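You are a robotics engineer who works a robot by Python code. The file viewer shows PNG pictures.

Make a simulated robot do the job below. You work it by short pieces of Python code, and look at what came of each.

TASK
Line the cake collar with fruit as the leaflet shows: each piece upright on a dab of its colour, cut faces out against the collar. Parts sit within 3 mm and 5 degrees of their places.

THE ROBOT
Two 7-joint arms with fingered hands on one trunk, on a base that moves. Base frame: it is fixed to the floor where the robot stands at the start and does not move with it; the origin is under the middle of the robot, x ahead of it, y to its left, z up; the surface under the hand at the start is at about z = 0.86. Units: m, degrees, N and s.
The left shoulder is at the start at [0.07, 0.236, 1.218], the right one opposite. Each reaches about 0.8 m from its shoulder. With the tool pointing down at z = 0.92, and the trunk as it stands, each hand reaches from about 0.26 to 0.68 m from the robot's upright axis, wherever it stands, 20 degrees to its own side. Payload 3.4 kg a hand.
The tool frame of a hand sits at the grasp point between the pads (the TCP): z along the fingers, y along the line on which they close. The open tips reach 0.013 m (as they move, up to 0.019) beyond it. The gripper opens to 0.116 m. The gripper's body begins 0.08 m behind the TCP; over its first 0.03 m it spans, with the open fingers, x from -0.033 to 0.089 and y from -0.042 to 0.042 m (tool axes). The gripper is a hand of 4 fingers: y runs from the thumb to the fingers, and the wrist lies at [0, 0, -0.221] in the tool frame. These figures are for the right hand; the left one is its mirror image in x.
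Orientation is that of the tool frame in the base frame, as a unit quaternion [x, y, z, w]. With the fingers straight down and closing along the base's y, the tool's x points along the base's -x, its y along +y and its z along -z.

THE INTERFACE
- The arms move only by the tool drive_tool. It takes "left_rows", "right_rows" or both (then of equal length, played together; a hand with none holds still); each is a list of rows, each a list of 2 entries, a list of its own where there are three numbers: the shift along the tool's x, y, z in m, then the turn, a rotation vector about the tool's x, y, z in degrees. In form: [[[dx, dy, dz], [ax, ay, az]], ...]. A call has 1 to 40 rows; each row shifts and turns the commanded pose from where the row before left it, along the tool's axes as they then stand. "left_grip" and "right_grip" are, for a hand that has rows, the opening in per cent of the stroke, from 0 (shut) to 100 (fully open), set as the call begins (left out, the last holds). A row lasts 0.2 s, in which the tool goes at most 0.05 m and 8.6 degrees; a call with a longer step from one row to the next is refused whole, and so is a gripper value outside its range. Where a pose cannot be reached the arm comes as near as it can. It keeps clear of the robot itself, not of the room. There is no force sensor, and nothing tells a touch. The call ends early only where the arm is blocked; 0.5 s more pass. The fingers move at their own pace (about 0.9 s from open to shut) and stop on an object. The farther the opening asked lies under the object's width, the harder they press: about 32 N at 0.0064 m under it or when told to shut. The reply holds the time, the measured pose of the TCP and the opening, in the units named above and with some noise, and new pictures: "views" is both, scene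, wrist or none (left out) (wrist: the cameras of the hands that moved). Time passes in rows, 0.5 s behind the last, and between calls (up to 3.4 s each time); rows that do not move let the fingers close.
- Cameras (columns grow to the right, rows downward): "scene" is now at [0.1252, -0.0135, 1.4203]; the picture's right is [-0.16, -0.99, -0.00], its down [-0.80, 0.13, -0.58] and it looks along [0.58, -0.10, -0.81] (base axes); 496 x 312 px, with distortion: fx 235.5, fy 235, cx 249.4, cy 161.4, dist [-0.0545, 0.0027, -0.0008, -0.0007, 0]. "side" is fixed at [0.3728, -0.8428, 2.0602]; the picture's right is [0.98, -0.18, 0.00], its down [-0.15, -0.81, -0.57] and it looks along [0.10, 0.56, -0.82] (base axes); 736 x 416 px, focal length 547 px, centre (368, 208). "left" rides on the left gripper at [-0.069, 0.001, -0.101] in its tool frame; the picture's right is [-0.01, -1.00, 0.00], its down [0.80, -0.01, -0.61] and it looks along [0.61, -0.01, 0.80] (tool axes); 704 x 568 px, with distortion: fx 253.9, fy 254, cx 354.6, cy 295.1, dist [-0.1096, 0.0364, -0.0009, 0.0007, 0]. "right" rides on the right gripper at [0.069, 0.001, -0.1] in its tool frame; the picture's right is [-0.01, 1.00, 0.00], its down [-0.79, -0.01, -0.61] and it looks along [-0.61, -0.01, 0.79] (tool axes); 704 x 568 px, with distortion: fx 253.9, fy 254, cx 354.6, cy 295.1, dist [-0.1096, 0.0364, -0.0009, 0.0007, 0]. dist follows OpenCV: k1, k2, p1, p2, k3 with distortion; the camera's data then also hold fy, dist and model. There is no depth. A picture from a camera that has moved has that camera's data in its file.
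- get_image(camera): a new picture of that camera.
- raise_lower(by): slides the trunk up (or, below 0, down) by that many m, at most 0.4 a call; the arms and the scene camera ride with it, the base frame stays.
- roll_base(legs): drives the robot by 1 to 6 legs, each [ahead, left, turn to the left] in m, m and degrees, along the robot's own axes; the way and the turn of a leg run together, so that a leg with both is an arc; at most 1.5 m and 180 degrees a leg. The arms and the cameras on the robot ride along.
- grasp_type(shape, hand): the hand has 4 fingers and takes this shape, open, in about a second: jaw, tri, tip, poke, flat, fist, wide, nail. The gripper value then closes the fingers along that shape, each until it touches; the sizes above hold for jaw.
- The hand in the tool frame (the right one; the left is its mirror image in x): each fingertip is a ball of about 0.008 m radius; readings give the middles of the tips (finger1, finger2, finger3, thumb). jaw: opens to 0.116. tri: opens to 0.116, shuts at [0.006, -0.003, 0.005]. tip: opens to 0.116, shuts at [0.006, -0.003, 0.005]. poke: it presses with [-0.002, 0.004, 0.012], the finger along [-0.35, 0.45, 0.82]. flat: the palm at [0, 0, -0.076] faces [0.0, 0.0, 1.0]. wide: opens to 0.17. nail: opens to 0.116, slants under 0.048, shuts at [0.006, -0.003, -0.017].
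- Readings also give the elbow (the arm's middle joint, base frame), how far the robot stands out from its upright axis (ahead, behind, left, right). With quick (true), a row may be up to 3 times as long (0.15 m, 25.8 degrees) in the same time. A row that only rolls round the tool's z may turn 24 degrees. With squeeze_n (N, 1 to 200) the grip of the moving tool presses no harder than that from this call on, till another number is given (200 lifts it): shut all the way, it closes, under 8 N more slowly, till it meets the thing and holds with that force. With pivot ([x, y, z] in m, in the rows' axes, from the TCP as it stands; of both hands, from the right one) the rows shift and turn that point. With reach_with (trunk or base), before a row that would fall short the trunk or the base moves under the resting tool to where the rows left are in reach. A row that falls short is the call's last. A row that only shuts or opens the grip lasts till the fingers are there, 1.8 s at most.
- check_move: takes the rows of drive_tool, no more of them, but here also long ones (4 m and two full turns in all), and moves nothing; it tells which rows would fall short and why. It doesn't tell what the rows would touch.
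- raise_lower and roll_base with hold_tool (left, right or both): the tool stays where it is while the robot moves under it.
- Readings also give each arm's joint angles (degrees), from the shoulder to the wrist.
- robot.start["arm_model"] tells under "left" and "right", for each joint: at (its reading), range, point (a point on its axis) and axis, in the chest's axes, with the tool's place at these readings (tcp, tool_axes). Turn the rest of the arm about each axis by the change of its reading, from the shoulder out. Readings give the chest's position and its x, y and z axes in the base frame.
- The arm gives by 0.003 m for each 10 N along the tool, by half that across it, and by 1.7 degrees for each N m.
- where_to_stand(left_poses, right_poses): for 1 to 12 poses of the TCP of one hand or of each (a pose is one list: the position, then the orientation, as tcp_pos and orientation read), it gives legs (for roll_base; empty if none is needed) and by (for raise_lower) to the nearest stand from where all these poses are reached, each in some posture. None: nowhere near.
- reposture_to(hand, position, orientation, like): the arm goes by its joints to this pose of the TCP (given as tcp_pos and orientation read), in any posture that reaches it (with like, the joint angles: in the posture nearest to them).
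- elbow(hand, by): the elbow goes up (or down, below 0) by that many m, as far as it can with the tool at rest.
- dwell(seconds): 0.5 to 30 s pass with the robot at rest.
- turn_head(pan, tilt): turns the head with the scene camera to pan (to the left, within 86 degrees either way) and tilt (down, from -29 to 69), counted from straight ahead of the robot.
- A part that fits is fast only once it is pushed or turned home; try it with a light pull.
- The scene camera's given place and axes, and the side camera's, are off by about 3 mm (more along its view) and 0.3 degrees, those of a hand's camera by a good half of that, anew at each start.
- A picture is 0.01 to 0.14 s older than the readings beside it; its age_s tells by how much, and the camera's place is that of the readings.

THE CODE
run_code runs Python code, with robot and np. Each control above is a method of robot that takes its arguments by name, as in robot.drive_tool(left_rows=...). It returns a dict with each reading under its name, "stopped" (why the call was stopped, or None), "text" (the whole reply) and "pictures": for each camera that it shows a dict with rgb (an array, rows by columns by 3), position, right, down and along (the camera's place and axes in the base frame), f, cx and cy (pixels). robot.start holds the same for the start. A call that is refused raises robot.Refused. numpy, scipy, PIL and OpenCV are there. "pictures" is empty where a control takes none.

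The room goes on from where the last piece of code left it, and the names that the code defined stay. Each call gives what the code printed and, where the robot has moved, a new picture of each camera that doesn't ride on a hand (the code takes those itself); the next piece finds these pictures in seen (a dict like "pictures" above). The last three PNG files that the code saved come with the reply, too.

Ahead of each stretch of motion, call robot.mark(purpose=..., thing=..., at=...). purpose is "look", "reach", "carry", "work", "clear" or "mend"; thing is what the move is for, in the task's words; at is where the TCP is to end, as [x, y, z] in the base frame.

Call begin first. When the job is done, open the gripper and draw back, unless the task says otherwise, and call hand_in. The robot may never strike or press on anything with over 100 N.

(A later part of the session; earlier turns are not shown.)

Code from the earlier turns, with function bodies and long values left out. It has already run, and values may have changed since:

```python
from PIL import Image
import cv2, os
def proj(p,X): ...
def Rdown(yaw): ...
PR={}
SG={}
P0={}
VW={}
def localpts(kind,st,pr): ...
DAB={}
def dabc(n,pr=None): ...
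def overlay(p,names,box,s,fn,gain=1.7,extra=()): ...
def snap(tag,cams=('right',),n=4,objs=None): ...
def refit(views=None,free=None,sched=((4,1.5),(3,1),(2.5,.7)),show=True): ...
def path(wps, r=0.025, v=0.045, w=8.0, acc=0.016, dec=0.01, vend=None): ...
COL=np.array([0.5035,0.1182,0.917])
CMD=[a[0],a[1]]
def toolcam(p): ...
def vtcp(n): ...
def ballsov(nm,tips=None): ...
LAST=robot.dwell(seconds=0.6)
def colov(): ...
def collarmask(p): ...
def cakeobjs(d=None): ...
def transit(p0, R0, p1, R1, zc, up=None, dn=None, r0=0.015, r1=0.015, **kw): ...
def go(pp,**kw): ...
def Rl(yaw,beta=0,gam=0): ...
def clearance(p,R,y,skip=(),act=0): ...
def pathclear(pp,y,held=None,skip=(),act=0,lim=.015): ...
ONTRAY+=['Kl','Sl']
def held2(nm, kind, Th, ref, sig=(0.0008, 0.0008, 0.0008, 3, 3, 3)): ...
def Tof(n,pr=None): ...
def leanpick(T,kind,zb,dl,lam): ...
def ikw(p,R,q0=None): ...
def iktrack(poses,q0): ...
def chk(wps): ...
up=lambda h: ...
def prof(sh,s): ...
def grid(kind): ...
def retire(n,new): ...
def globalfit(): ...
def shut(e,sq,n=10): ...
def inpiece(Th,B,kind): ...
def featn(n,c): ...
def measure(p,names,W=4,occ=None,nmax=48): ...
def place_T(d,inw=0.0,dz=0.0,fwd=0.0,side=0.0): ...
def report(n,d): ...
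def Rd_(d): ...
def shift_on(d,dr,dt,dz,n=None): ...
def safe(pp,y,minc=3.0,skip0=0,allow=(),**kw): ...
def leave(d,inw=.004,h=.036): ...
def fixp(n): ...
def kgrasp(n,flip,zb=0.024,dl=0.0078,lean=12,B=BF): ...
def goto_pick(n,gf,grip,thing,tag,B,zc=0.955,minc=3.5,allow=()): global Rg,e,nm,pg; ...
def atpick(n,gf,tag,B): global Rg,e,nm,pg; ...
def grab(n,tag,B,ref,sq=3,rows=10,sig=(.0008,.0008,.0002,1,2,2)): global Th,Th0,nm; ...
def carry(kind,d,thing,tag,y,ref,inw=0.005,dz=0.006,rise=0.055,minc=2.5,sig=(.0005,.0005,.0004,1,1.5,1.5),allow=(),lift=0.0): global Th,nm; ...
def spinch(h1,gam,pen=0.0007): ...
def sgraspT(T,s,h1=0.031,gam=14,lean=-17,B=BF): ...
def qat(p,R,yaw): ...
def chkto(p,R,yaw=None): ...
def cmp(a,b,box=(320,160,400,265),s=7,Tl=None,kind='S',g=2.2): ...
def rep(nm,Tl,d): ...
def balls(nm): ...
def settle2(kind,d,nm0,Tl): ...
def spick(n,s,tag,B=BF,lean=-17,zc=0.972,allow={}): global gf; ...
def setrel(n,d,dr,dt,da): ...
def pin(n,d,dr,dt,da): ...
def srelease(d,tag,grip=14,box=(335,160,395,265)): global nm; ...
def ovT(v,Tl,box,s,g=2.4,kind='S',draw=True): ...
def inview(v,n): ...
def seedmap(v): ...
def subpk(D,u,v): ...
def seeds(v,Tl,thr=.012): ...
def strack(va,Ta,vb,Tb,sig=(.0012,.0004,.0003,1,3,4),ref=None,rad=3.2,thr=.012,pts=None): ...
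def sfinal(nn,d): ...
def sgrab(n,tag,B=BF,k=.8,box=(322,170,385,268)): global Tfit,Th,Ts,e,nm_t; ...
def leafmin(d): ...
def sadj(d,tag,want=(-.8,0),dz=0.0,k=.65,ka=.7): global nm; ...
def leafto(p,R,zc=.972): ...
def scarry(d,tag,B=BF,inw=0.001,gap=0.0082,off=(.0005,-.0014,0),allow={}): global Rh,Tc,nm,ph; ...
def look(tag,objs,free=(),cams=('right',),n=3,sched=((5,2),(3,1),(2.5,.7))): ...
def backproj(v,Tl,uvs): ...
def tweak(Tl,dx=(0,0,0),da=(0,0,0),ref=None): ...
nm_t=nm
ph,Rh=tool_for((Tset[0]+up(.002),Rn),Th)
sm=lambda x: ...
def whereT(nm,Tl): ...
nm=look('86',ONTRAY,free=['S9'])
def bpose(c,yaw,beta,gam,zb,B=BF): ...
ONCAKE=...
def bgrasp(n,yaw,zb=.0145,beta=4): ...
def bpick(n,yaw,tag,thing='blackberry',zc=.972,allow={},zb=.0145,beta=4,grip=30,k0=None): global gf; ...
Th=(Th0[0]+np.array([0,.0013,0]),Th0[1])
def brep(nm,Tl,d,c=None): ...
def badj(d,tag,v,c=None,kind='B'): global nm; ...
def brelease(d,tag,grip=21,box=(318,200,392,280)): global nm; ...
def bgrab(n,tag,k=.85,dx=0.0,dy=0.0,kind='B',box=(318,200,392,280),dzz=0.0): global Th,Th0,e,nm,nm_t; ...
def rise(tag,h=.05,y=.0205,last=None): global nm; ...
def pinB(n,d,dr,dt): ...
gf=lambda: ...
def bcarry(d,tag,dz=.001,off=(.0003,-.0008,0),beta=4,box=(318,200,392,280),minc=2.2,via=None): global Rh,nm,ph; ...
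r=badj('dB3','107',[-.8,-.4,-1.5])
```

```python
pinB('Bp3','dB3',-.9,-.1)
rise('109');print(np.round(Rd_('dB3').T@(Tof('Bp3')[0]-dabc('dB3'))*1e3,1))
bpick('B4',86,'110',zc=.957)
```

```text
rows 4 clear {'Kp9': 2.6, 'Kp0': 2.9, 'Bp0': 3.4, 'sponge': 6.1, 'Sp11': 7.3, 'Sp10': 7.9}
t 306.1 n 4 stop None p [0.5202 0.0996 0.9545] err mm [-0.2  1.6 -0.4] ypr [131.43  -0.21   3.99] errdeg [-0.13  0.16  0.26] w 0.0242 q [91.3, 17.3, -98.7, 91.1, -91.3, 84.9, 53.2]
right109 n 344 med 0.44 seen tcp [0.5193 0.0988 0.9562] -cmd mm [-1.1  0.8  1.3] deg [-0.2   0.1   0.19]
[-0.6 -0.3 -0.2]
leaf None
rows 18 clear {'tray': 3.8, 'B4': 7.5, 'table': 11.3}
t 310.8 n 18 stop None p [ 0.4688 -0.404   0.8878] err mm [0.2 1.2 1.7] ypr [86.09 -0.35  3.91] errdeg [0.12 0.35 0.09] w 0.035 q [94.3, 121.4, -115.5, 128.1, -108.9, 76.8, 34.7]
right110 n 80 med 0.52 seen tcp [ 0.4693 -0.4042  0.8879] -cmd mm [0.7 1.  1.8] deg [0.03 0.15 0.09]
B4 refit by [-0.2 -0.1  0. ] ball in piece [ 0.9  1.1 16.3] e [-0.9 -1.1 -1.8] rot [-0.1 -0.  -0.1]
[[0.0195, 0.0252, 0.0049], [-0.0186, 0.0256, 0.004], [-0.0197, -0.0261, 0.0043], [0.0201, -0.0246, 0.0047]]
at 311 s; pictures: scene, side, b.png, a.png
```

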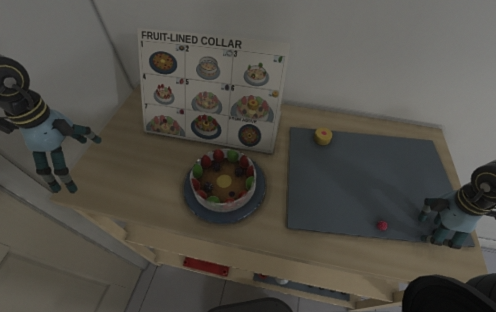

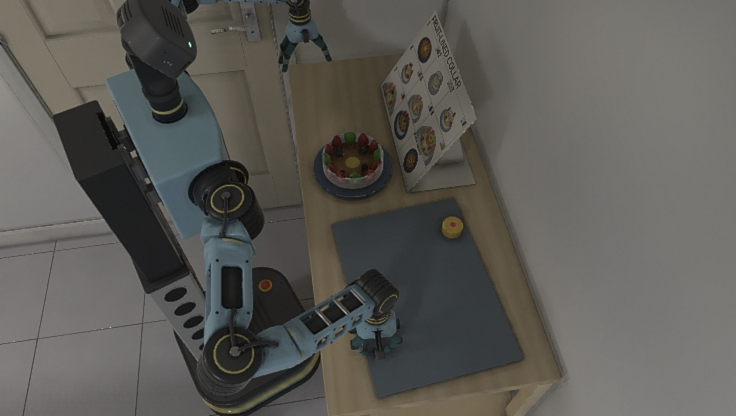

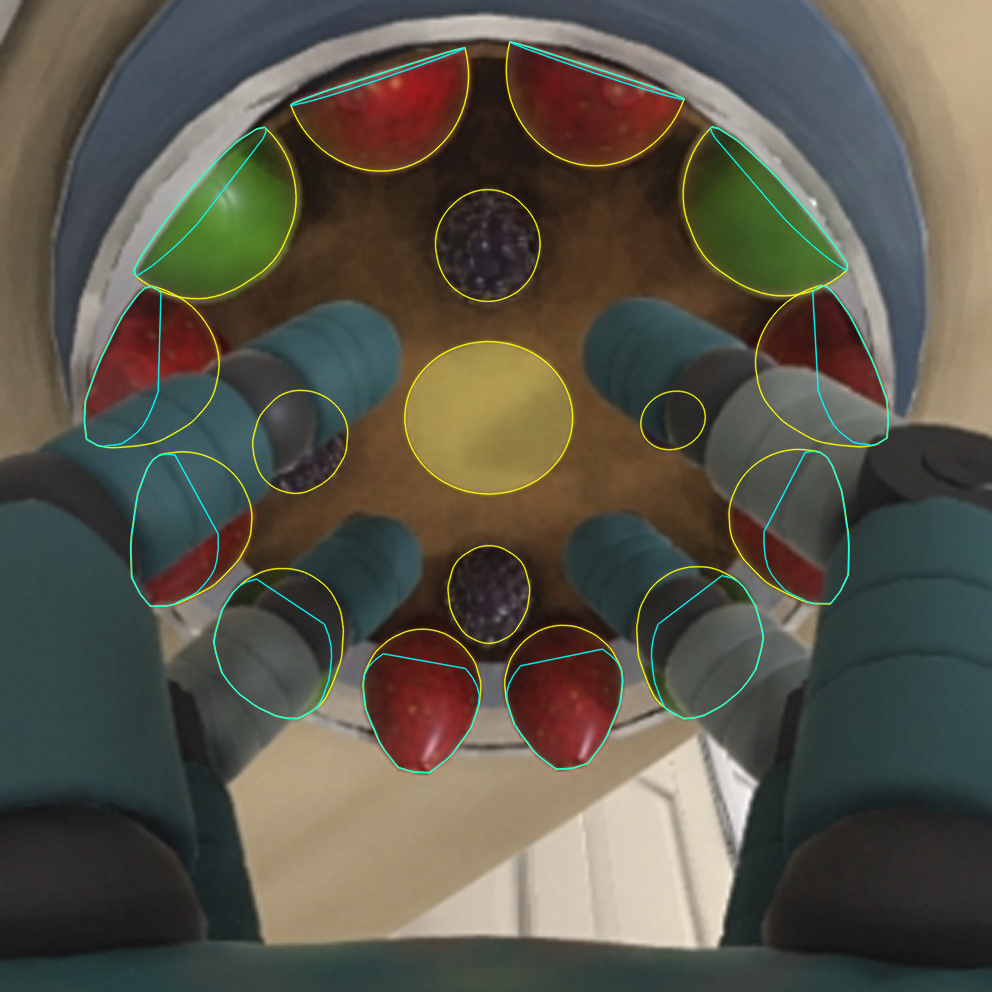

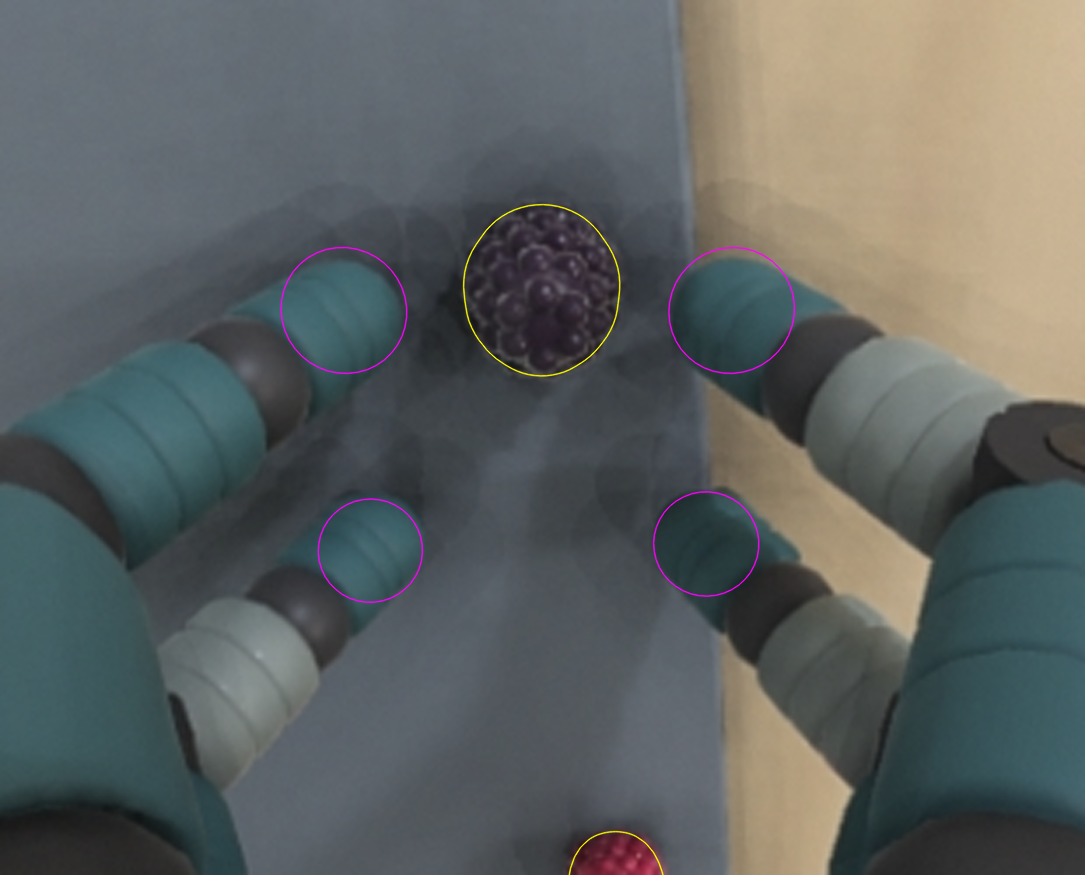

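```python
bgrab('B4','111',dx=-.2,k=.8)
```

```text
e [-0.7 -0.7 -1.4]
t 313.3 n 9 stop None p [ 0.4683 -0.4043  0.8855] err mm [0.4 1.7 0.8] ypr [85.93 -0.35  3.91] errdeg [ 0.12  0.34 -0.07] w 0.0117 q [94.1, 121.5, -115.7, 128.1, -109.1, 76.5, 34.8]
[[0.0188, 0.0162, 0.0047], [-0.0189, 0.0041, 0.0047], [-0.0192, -0.008, 0.0044], [0.0188, -0.0159, 0.004]]
few marks: using last correction
right111 n 1 med 0.0 seen tcp [ 0.4688 -0.4034  0.887 ] -cmd mm [0.9 2.6 2.3] deg [0.11 0.35 0.04]
tips seen [[ 19.   16.4   2.6]
 [ 19.  -16.8   2.8]]
ball in piece [-0.1  1.8 15.3]
at 313 s; pictures: scene, side, a.png
```

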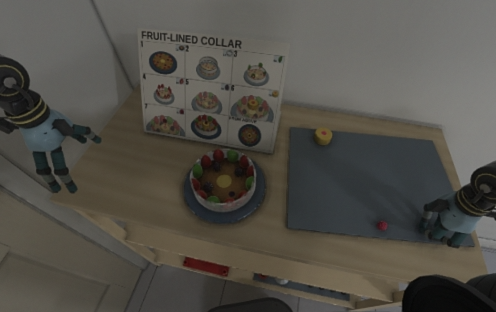

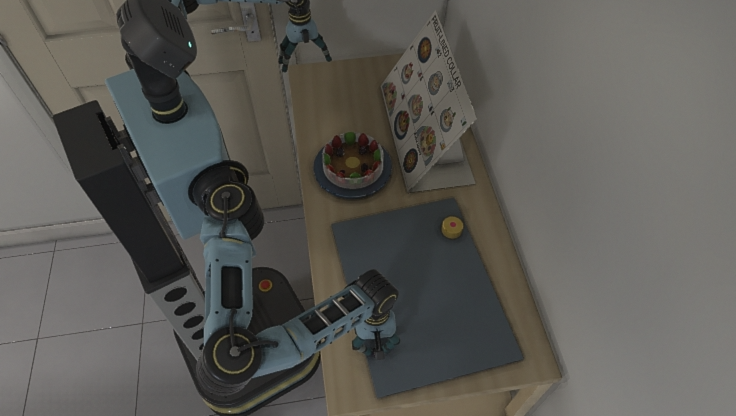

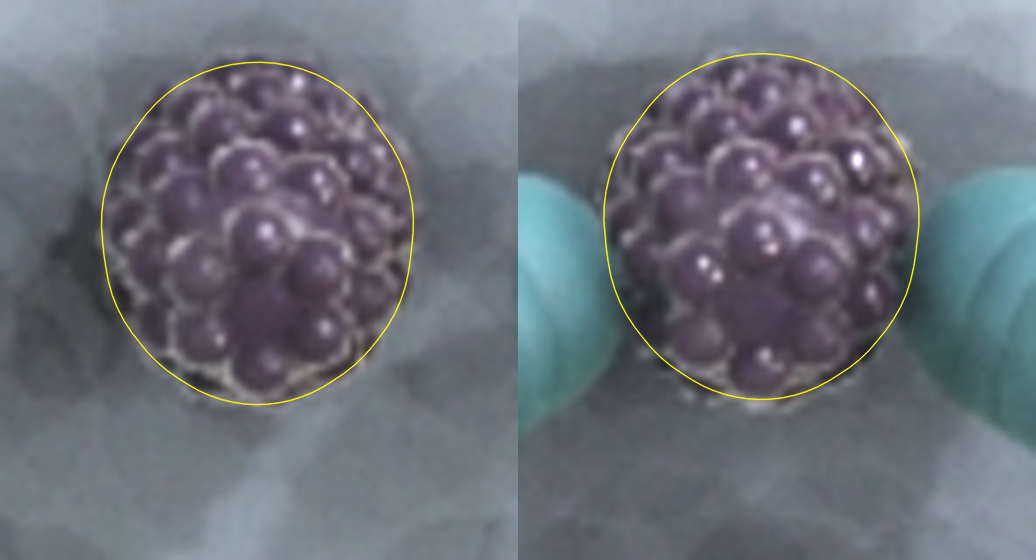

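```python
Th=(Th[0]+np.array([-.0005,0,0]),Th[1])
r=bcarry('dB2','112',dz=.0012,off=(.0002,-.0009,0))
```

```text
leaf 99
rows 21 clear {'*tray': 0.0, '*sponge': 1.1, 'Bp3': 3.9, 'Kp9': 4.3, 'tray': 4.5, 'Kp6': 5.0, 'Bp1': 5.2, 'sponge': 5.9, '*table': 7.2, 'Sp8': 7.9, 'Sp7': 8.0, '*Sp8': 9.8, '*Sp7': 10.9, 'table': 11.9, '*plate': 12.6}
t 318.6 n 21 stop None p [0.4862 0.1012 0.9062] err mm [-1.   0.4 -0. ] ypr [41.62 -0.1   4.13] errdeg [-0.01  0.16  0.45] w 0.0095 q [87.6, 15.9, -103.2, 90.9, -89.1, 78.5, 144.0]
[[0.0193, 0.0168, 0.0052], [-0.0189, 0.0041, 0.0047], [-0.0192, -0.008, 0.0044], [0.0191, -0.0164, 0.0043]]
right112 n 174 med 0.59 seen tcp [0.4864 0.1007 0.9075] -cmd mm [-0.8 -0.1  1.2] deg [-0.21  0.31  0.59]
foot radial/tangent/up [1.2 0.5 2.6] tilt 0.6
open clear {'Bp3': 3.5, 'Bp1': 3.9, 'Kp9': 3.9, 'Kp6': 4.0, 'sponge': 7.0, 'Sp7': 7.2, 'Sp8': 7.7}
at 319 s; pictures: scene, side, a.png, b.png
```

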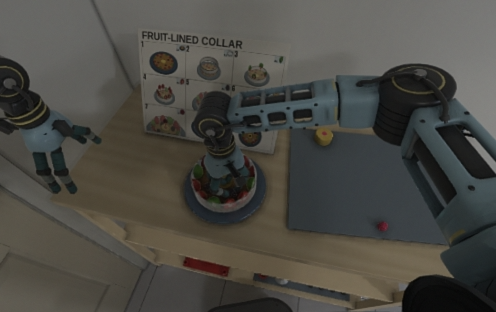

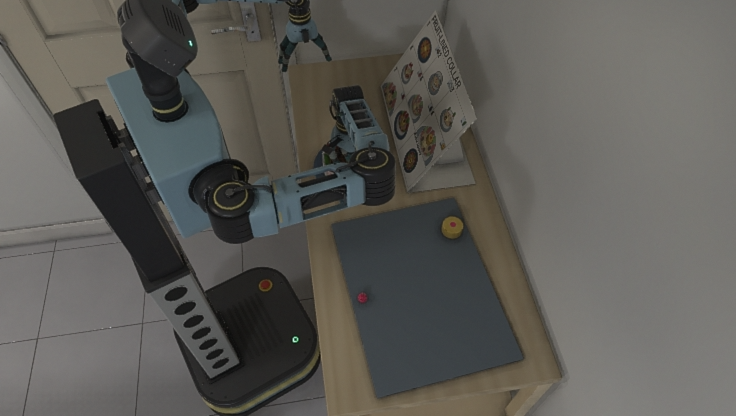

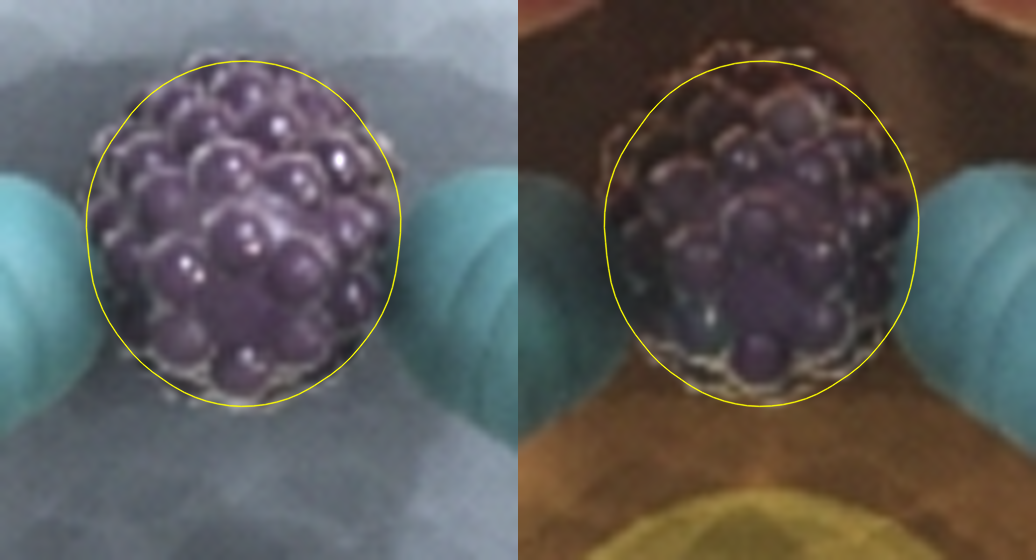

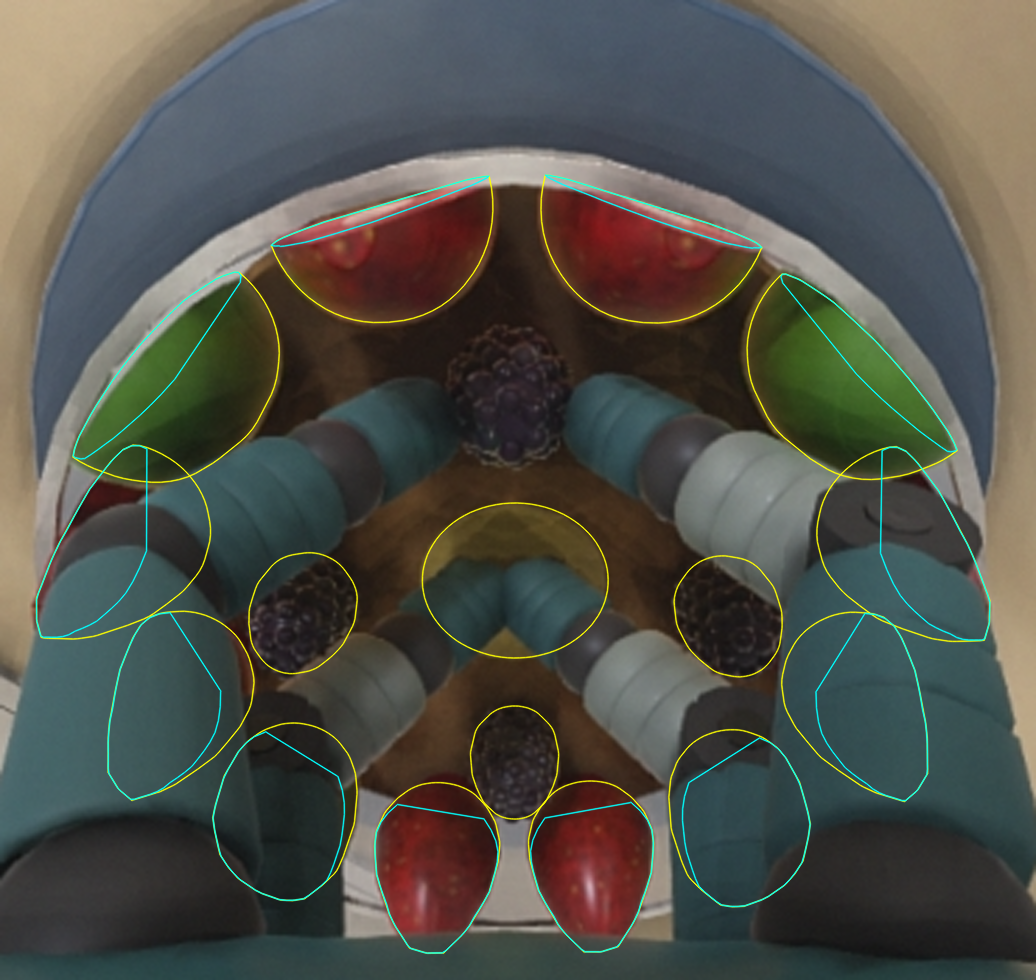

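```python
Th=(Th[0]+np.array([.0006,0,.0002]),Th[1])
r=badj('dB2','113',[-1.1,-.3,-.2])
if np.hypot(r[0]-.0006,r[1])<.0014 and r[2]<.004: brelease('dB2','114')
```

```text
t 319.5 n 2 stop None p [0.487  0.1028 0.906 ] err mm [-0.8  1.1 -0. ] ypr [41.62 -0.1   4.13] errdeg [-0.01  0.16  0.45] w 0.0095 q [87.6, 15.6, -103.2, 90.4, -89.1, 78.5, 143.8]
right113 n 182 med 0.7 seen tcp [0.4868 0.1016 0.9074] -cmd mm [-1.  -0.1  1.4] deg [-0.1   0.31  0.55]
foot radial/tangent/up [0.9 0.1 2.3] tilt 0.4
open clear {'Bp1': 3.3, 'Bp3': 3.6, 'Kp6': 4.2, 'Kp9': 4.5, 'sponge': 7.0, 'Sp7': 8.1, 'Sp8': 8.5}
t 320.7 n 1 stop None p [0.4887 0.1015 0.9064] err mm [ 0.9 -0.2  0.4] ypr [41.62 -0.1   4.13] errdeg [-0.01  0.16  0.45] w 0.0244 q [87.6, 15.6, -103.2, 90.6, -89.1, 78.5, 143.8]
[[0.0184, 0.0214, 0.0049], [-0.0194, 0.0202, 0.0054], [-0.0195, -0.0198, 0.0048], [0.0185, -0.0202, 0.0038]]
right114 n 216 med 0.56 seen tcp [0.4866 0.1014 0.9078] -cmd mm [-1.2 -0.3  1.8] deg [-0.05  0.31  0.49]
Bp2 [ 0.7  0.  -0.2]
at 321 s; pictures: scene, side, a.png
```

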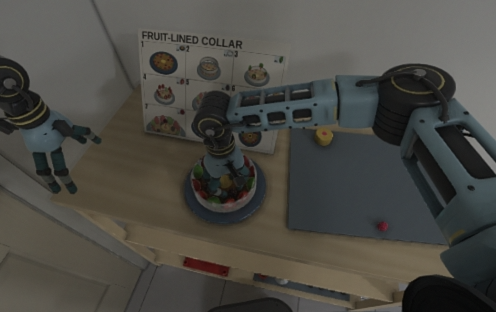

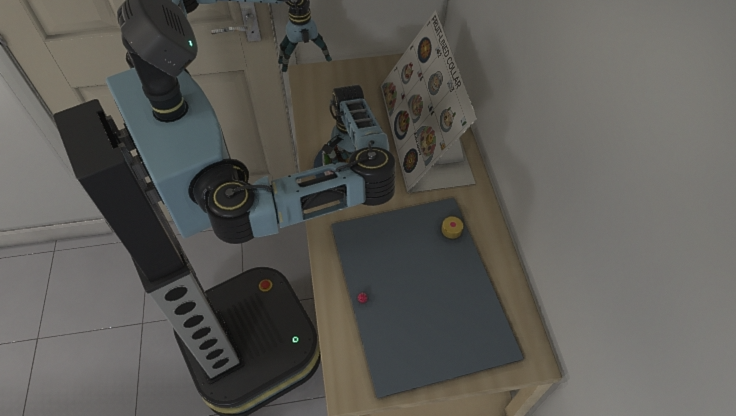

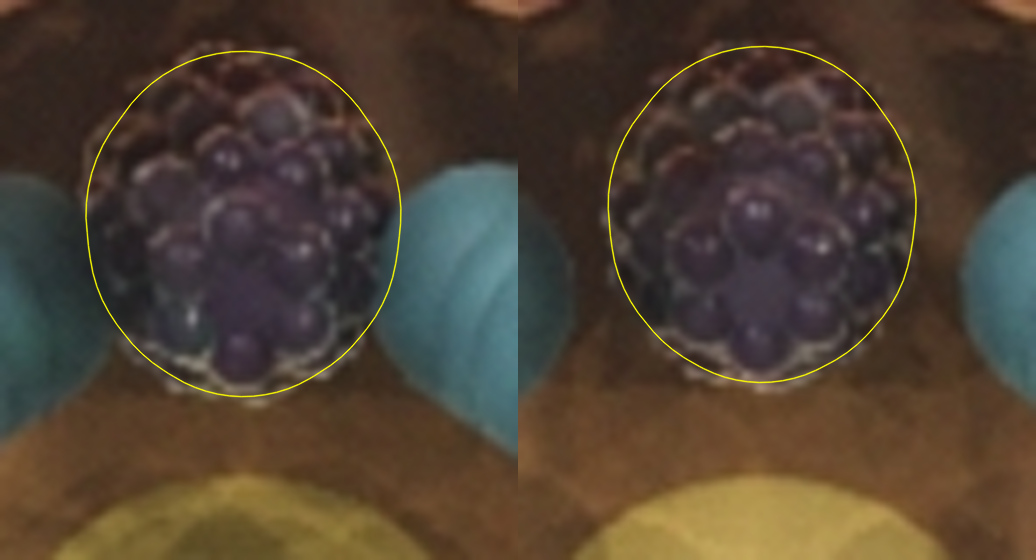

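```python
pinB('Bp2','dB2',.6,.1)
rise('115')
keep={k:(PR[k].copy(),P0[k].copy(),SG[k].copy()) for k in ONCAKE}
vs=['right'+t for t in ('94','95','96','97','100','101','102','103','106','107','108','109','112','113','114','115')]
ring=[k for k in ONCAKE if k[0] in 'SK']
for k in ring: SG[k][:3]=[.003,.003,.1]
ms,s_=refit(vs,ring+['v_'+v for v in vs],sched=((4,1.5),(3,1),(2.5,.7)))
for k in sorted(ring,key=lambda k:int(k[2:])): report(k,'d'+k[0]+k[2:])
overlay(VW['right115'],cakeobjs(),(200,130,510,440),3.2,'b.png',gain=2.0,extra=colov())
```

```text
rows 4 clear {'Bp3': 3.0, 'Bp1': 3.8, 'Kp9': 4.5, 'Kp6': 4.9, 'sponge': 7.2, 'Sp7': 9.2, 'Sp8': 9.2}
t 322.1 n 4 stop None p [0.4867 0.1037 0.9578] err mm [-1.1  2.   1.8] ypr [41.62 -0.1   4.13] errdeg [-0.01  0.16  0.45] w 0.0244 q [92.1, 16.7, -99.4, 92.7, -85.1, 83.4, 144.4]
right115 n 371 med 0.5 seen tcp [0.4863 0.1031 0.9578] -cmd mm [-1.6  1.4  1.8] deg [-0.03  0.27  0.51]
right94 233 0.17 | right95 241 0.21 | right96 245 0.23 | right97 337 0.24 | right100 218 0.2 | right101 212 0.2 | right102 234 0.23 | right103 368 0.28 | right106 202 0.23 | right107 198 0.23 | right108 226 0.31 | right109 341 0.25 | right112 180 0.27 | right113 181 0.23 | right114 226 0.25 | right115 367 0.26 | 
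Kp0 at dK0 radial/tangent/up mm [-1.1 -1.7  0.1] deg [ 0.  -0.1 -0.1]
Sp1 at dS1 radial/tangent/up mm [ 1.3 -0.6 -0.4] deg [0.  0.  2.6]
Sp2 at dS2 radial/tangent/up mm [ 0.1 -0.4 -0.4] deg [0.  0.1 1.1]
Kp3 at dK3 radial/tangent/up mm [ 0.2 -0.6  0.1] deg [ 0.   0.1 -0.7]
Sp4 at dS4 radial/tangent/up mm [ 2.1  0.8 -0.1] deg [-0.   0.  -0.4]
Sp5 at dS5 radial/tangent/up mm [ 1.  -0.5 -0.1] deg [-0.  -0.   1.5]
Kp6 at dK6 radial/tangent/up mm [ 0.3 -0.2  0.3] deg [-0.   0.  -0.3]
Sp7 at dS7 radial/tangent/up mm [ 1.5 -0.1 -0.3] deg [ 0.   0.  -3.3]
Sp8 at dS8 radial/tangent/up mm [ 1.  -1.5 -0.2] deg [ 0.   0.  -1.2]
Kp9 at dK9 radial/tangent/up mm [-0.3  0.4  0.2] deg [-0.   0.  -0.5]
Sp10 at dS10 radial/tangent/up mm [ 2.  -0.1 -0.3] deg [-0.  -0.  -3.2]
Sp11 at dS11 radial/tangent/up mm [ 1.1 -0.8 -0.3] deg [ 0.   0.  -0.9]
at 322 s; pictures: scene, side, b.png
```

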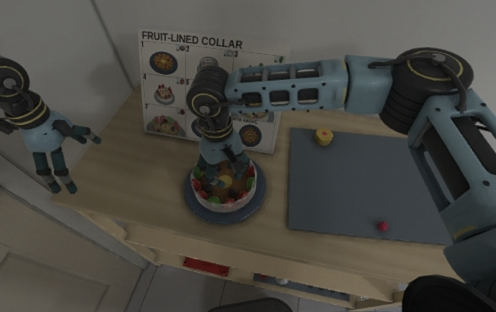

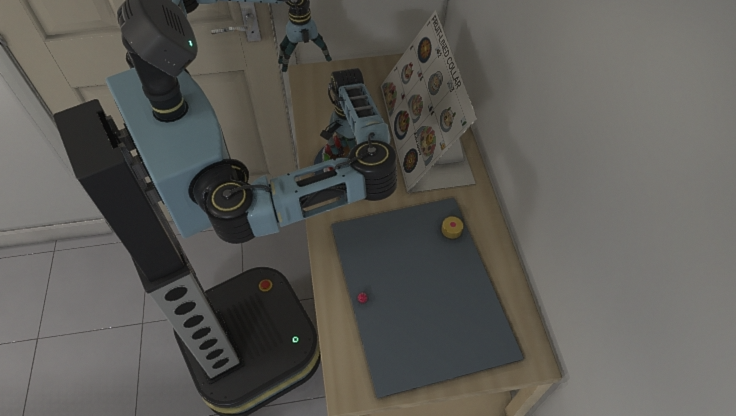

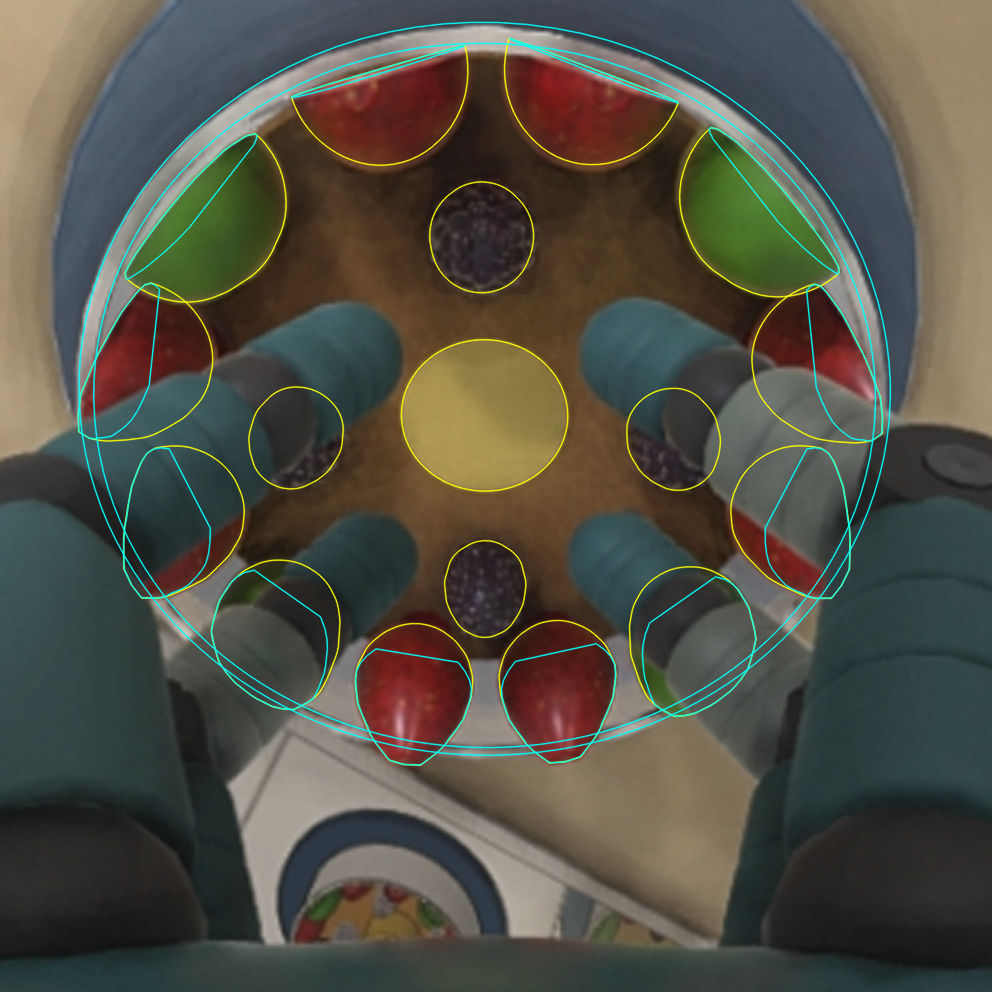

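```python
fitted={k:PR[k].copy() for k in ring}
def ideal(v,names,box,s,g=2.6):
    sv={k:PR[k].copy() for k in names}
    for k in names: setrel(k,'d'+k[0]+k[2:],0,0,0)
    im=overlay(VW[v],names,box,s,'a.png',gain=g)
    for k in names: PR[k]=sv[k]
    return im
box=(258,138,452,215)
a=[ideal('right95',['Sp4','Sp5'],box,6),ideal('right101',['Sp1','Sp2'],box,6)];b=[ideal('right107',['Sp10','Sp11'],box,6),ideal('right113',['Sp7','Sp8'],box,6)]
Image.fromarray(np.vstack(a)).save('a.png');Image.fromarray(np.vstack(b)).save('b.png')
```

```text
at 322 s; pictures: a.png, b.png
```

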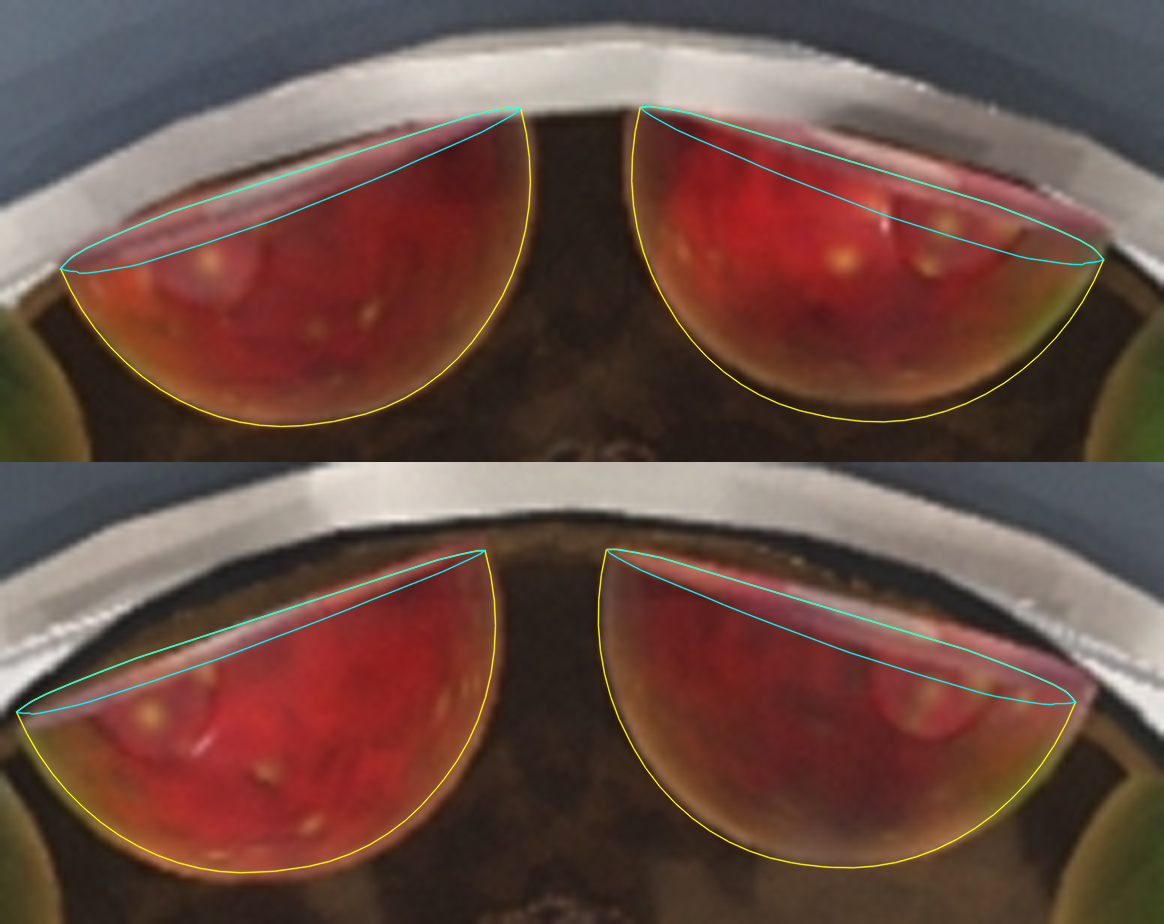

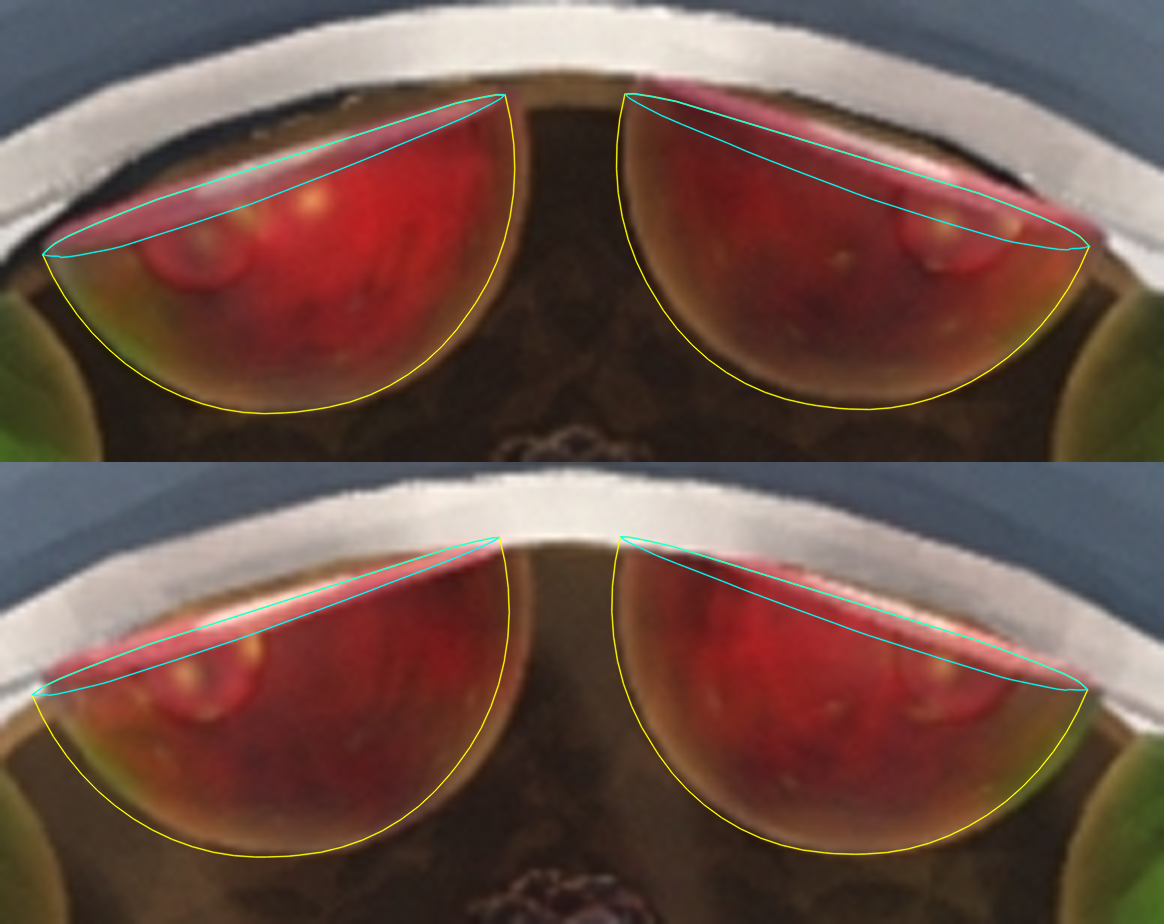

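```python
for k in ring: P0[k]=PR[k].copy();SG[k][:3]=[.0005,.0005,.02]
COL[:2]=PR['cake'][:2]+[.0012,.0003]
BC=np.array([0,0,.0045]);YAW=41.3
def ypose(c,yaw=YAW,zb=.0185): R=Rdown(yaw);return np.array(c)+up(zb)-R@BC,R
for y in (.0272,.030,.033): print(y,clearance(*ypose(dabc('dY')),y))
gf=lambda: ypose(Tof('Y')[0]);pg,Rg=gf()
pp=transit(*CMD,pg,Rg,.957,r0=.01,r1=.02,acc=.016,dec=.006);print('leaf',pathclear(pp,.036,lim=.1).get('leaf'));safe(pp,.036,4)
robot.mark(purpose='reach',thing='yellow disc',at=[float(x) for x in pg])
go(pp,grip=48);atpick('Y',gf,'116',BC);print(LAST['right_fingertips'])
overlay(VW[nm],ONTRAY,(200,150,510,420),3.5,'a.png',gain=1.8,extra=ballsov(nm))
```

```text
0.0272 {'Bp3': 7.5, 'Bp1': 7.6, 'sponge': 10.5}
0.03 {'Bp3': 5.9, 'Bp1': 5.9, 'sponge': 10.5, 'Kp0': 14.8}
0.033 {'Bp3': 4.4, 'Bp1': 4.4, 'sponge': 10.5, 'Kp0': 14.0}
leaf 41.8
rows 14 clear {'Y': 7.5, 'tray': 10.5}
t 325.4 n 14 stop None p [ 0.7216 -0.1376  0.8904] err mm [ 0.1  0.7 -1. ] ypr [41.47 -0.15  0.07] errdeg [0.07 0.15 0.17] w 0.0555 q [85.4, 44.7, -102.2, 68.4, -87.2, 74.4, 92.7]
right116 n 46 med 0.49 seen tcp [ 0.7224 -0.1384  0.8901] -cmd mm [ 0.9 -0.1 -1.3] deg [0.01 0.27 0.27]
Y refit by [0. 0. 0.] ball in piece [ 0.9 -0.1 17.2] e [-0.9  0.1  1.3] rot [-0.2  0.2 -0.3]
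[[0.019, 0.0358, 0.0049], [-0.018, 0.036, 0.0047], [-0.0188, -0.0368, 0.0047], [0.0186, -0.0359, 0.0036]]
at 325 s; pictures: scene, side, a.png
```

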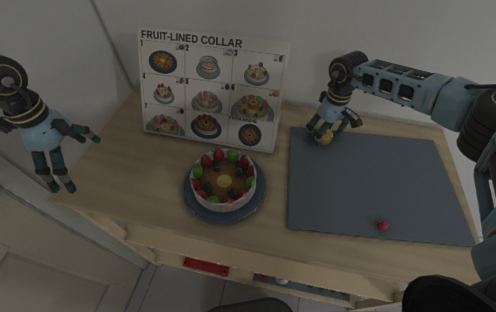

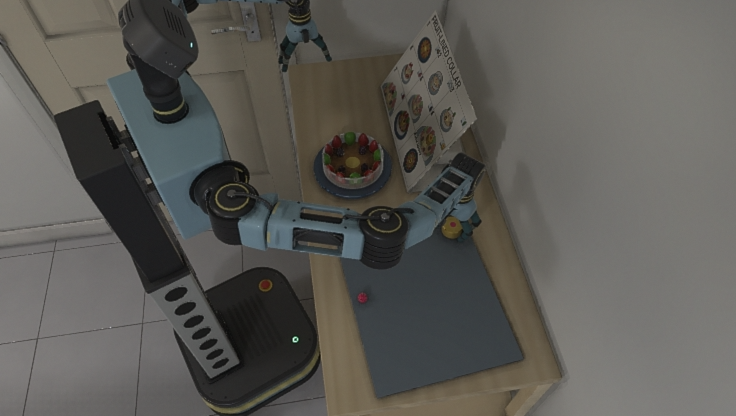

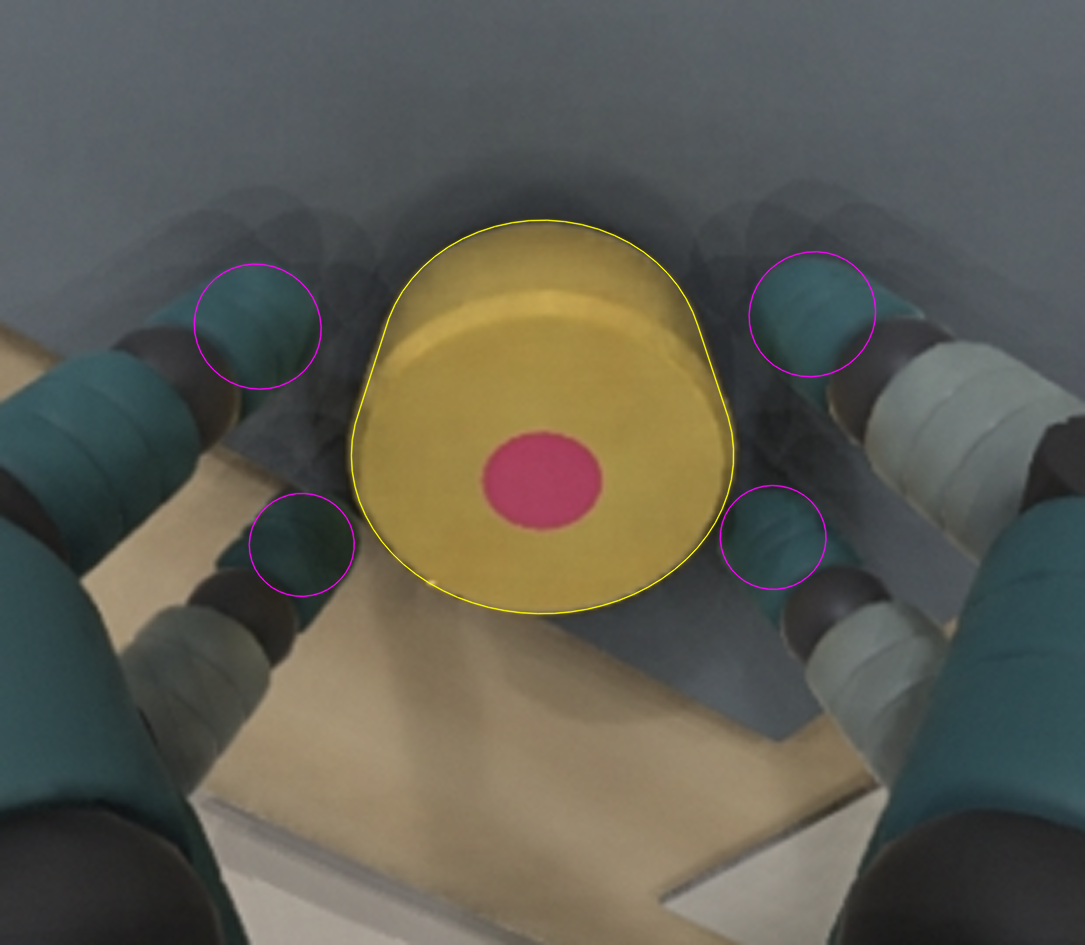

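```python
va=nm;Ta=inview(va,'Y');e=np.array([-.0006,0,.0003])
shut(e,6,6);ONTRAY.remove('Y')
nm=look('117',[]);nm_t=nm;Th0=inview(nm,'Y')
Th=held2(nm,'Y',Th0,[0,0,.018],sig=(.002,.002,.0003,.3,.3,.01));print(np.round(Th0[0]*1e3,1),np.round(Th[0]*1e3,1))
box=(285,200,425,340);Image.fromarray(np.hstack([ovT(va,Ta,box,4,g=2,kind='Y'),ovT(nm,Th,box,4,g=2,kind='Y')])).save('a.png')
```

```text
t 328.2 n 6 stop None p [ 0.7209 -0.1364  0.891 ] err mm [ 0.   1.9 -0.7] ypr [41.47 -0.15  0.07] errdeg [0.07 0.15 0.17] w 0.0356 q [85.4, 44.8, -102.2, 68.8, -87.3, 74.4, 93.0]
[[0.0192, 0.0258, 0.0044], [-0.0191, 0.0269, 0.0046], [-0.018, -0.0269, 0.0058], [0.0191, -0.025, 0.0044]]
few marks: using last correction
right117 n 1 med 0.0 seen tcp [ 0.7197 -0.1383  0.8913] -cmd mm [-1.2 -0.  -0.4] deg [-0.01  0.13  0.27]
held n 53 med 0.21 moved mm [-1.7  0.7  0.9] deg [-0.  -0.1 -0. ] sd [0.1 0.1 0.2] [0.3 0.3 0. ]
[-1.4 -1.2 22.9] [-0.6  0.4 22. ]
at 328 s; pictures: scene, side, a.png
```

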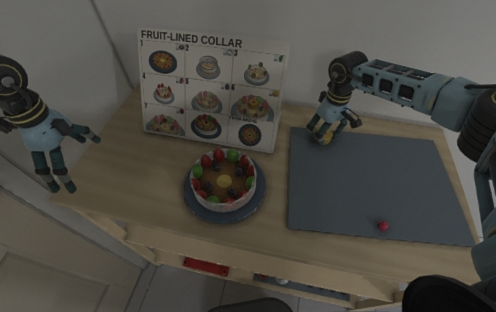

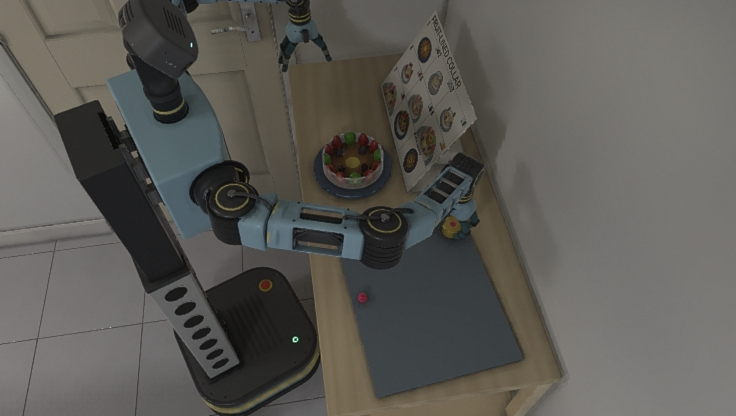

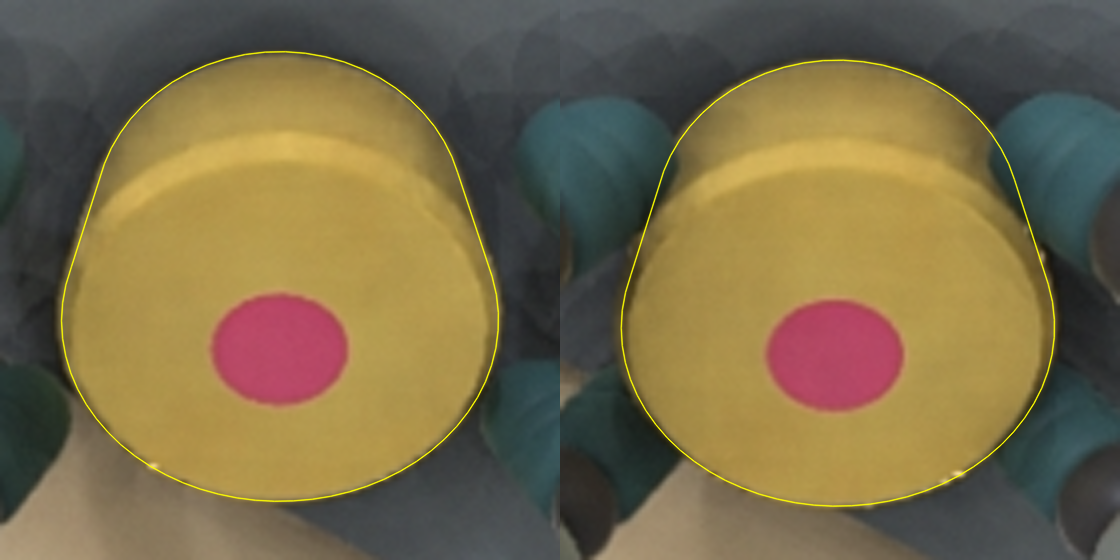

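```python
def lookh(tag,objs,kind,Tl):
    snap(tag,('right',),3,objs);v='right'+tag;m=np.zeros(VW[v]['rgb'].shape[:2],np.uint8)
    uv=proj(toolcam(VW[v]),localpts(kind,grid(kind),PR)@Tl[1].T+Tl[0]);cv2.fillConvexPoly(m,cv2.convexHull(np.round(uv).astype(np.int32)),1)
    VW[v]['mask']|=cv2.dilate(m,np.ones((5,5),np.uint8))|collarmask(VW[v])
    ms,s_=refit([v],['v_'+v],((5,2),(3,1),(2.5,.7)),show=False);r=np.concatenate([m['r'] for m in ms]);pv,Rv=vtcp(v)
    print(v,'n',len(r),'med',round(float(np.median(np.abs(r))),2),'seen-cmd',np.round((pv-CMD[0])*1e3,1),'sd',np.round(s_['v_'+v]*1e3,1));return v
Th=(Th[0]+[0,0,.0003],Th[1])
Rh=Rdown(YAW);ph=dabc('dY')+up(.0018)-Rh@Th[0]+[.0004,-.0008,0]
pp=transit(*CMD,ph,Rh,ph[2]+.055,r0=.02,r1=.008,acc=.012,dec=.005)
print('leaf',pathclear(pp,.0272,lim=.1).get('leaf'));safe(pp,.0272,4,held=('Y',Th),allow={'*tray':-1,'*sponge':.5}.items())
robot.mark(purpose='carry',thing='yellow disc',at=[float(x) for x in ph])
go(pp);print(LAST['right_fingertips'])
nm=lookh('118',cakeobjs('dY'),'Y',Th);r=brep(nm,Th,'dY')
Image.fromarray(np.hstack([ovT(nm_t,Th,box,4,g=2,kind='Y'),ovT(nm,Th,box,4,g=2,kind='Y')])).save('a.png')
overlay(VW[nm],cakeobjs('dY'),(170,60,540,420),2.8,'b.png',gain=2.0)
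```

```text
leaf 38.2
rows 17 clear {'*sponge': 1.7, '*tray': 2.9, 'Bp3': 7.0, '*Bp3': 7.5, 'Bp1': 8.1, '*Bp0': 8.3, '*Bp2': 8.9, '*Bp1': 9.0, '*table': 10.4, 'sponge': 11.6, 'tray': 12.9, '*plate': 13.2}
t 333.1 n 17 stop None p [0.5044 0.1162 0.9113] err mm [-0.5  0.8  0.7] ypr [41.47 -0.04  0.11] errdeg [-0.04  0.11  0.17] w 0.0356 q [88.4, 15.0, -103.0, 89.0, -91.3, 76.4, 143.4]
[[0.0185, 0.0244, 0.0055], [-0.0191, 0.0269, 0.0046], [-0.018, -0.0269, 0.0058], [0.0182, -0.0247, 0.0056]]
right118 n 290 med 0.56 seen-cmd [-1.1  0.5  1.6] sd [0.2 0.1 0.1 1.  1.2 0.8]
foot radial/tangent/up [-0.8 -0.4  3.4] tilt 0.1
at 333 s; pictures: scene, side, a.png, b.png
```

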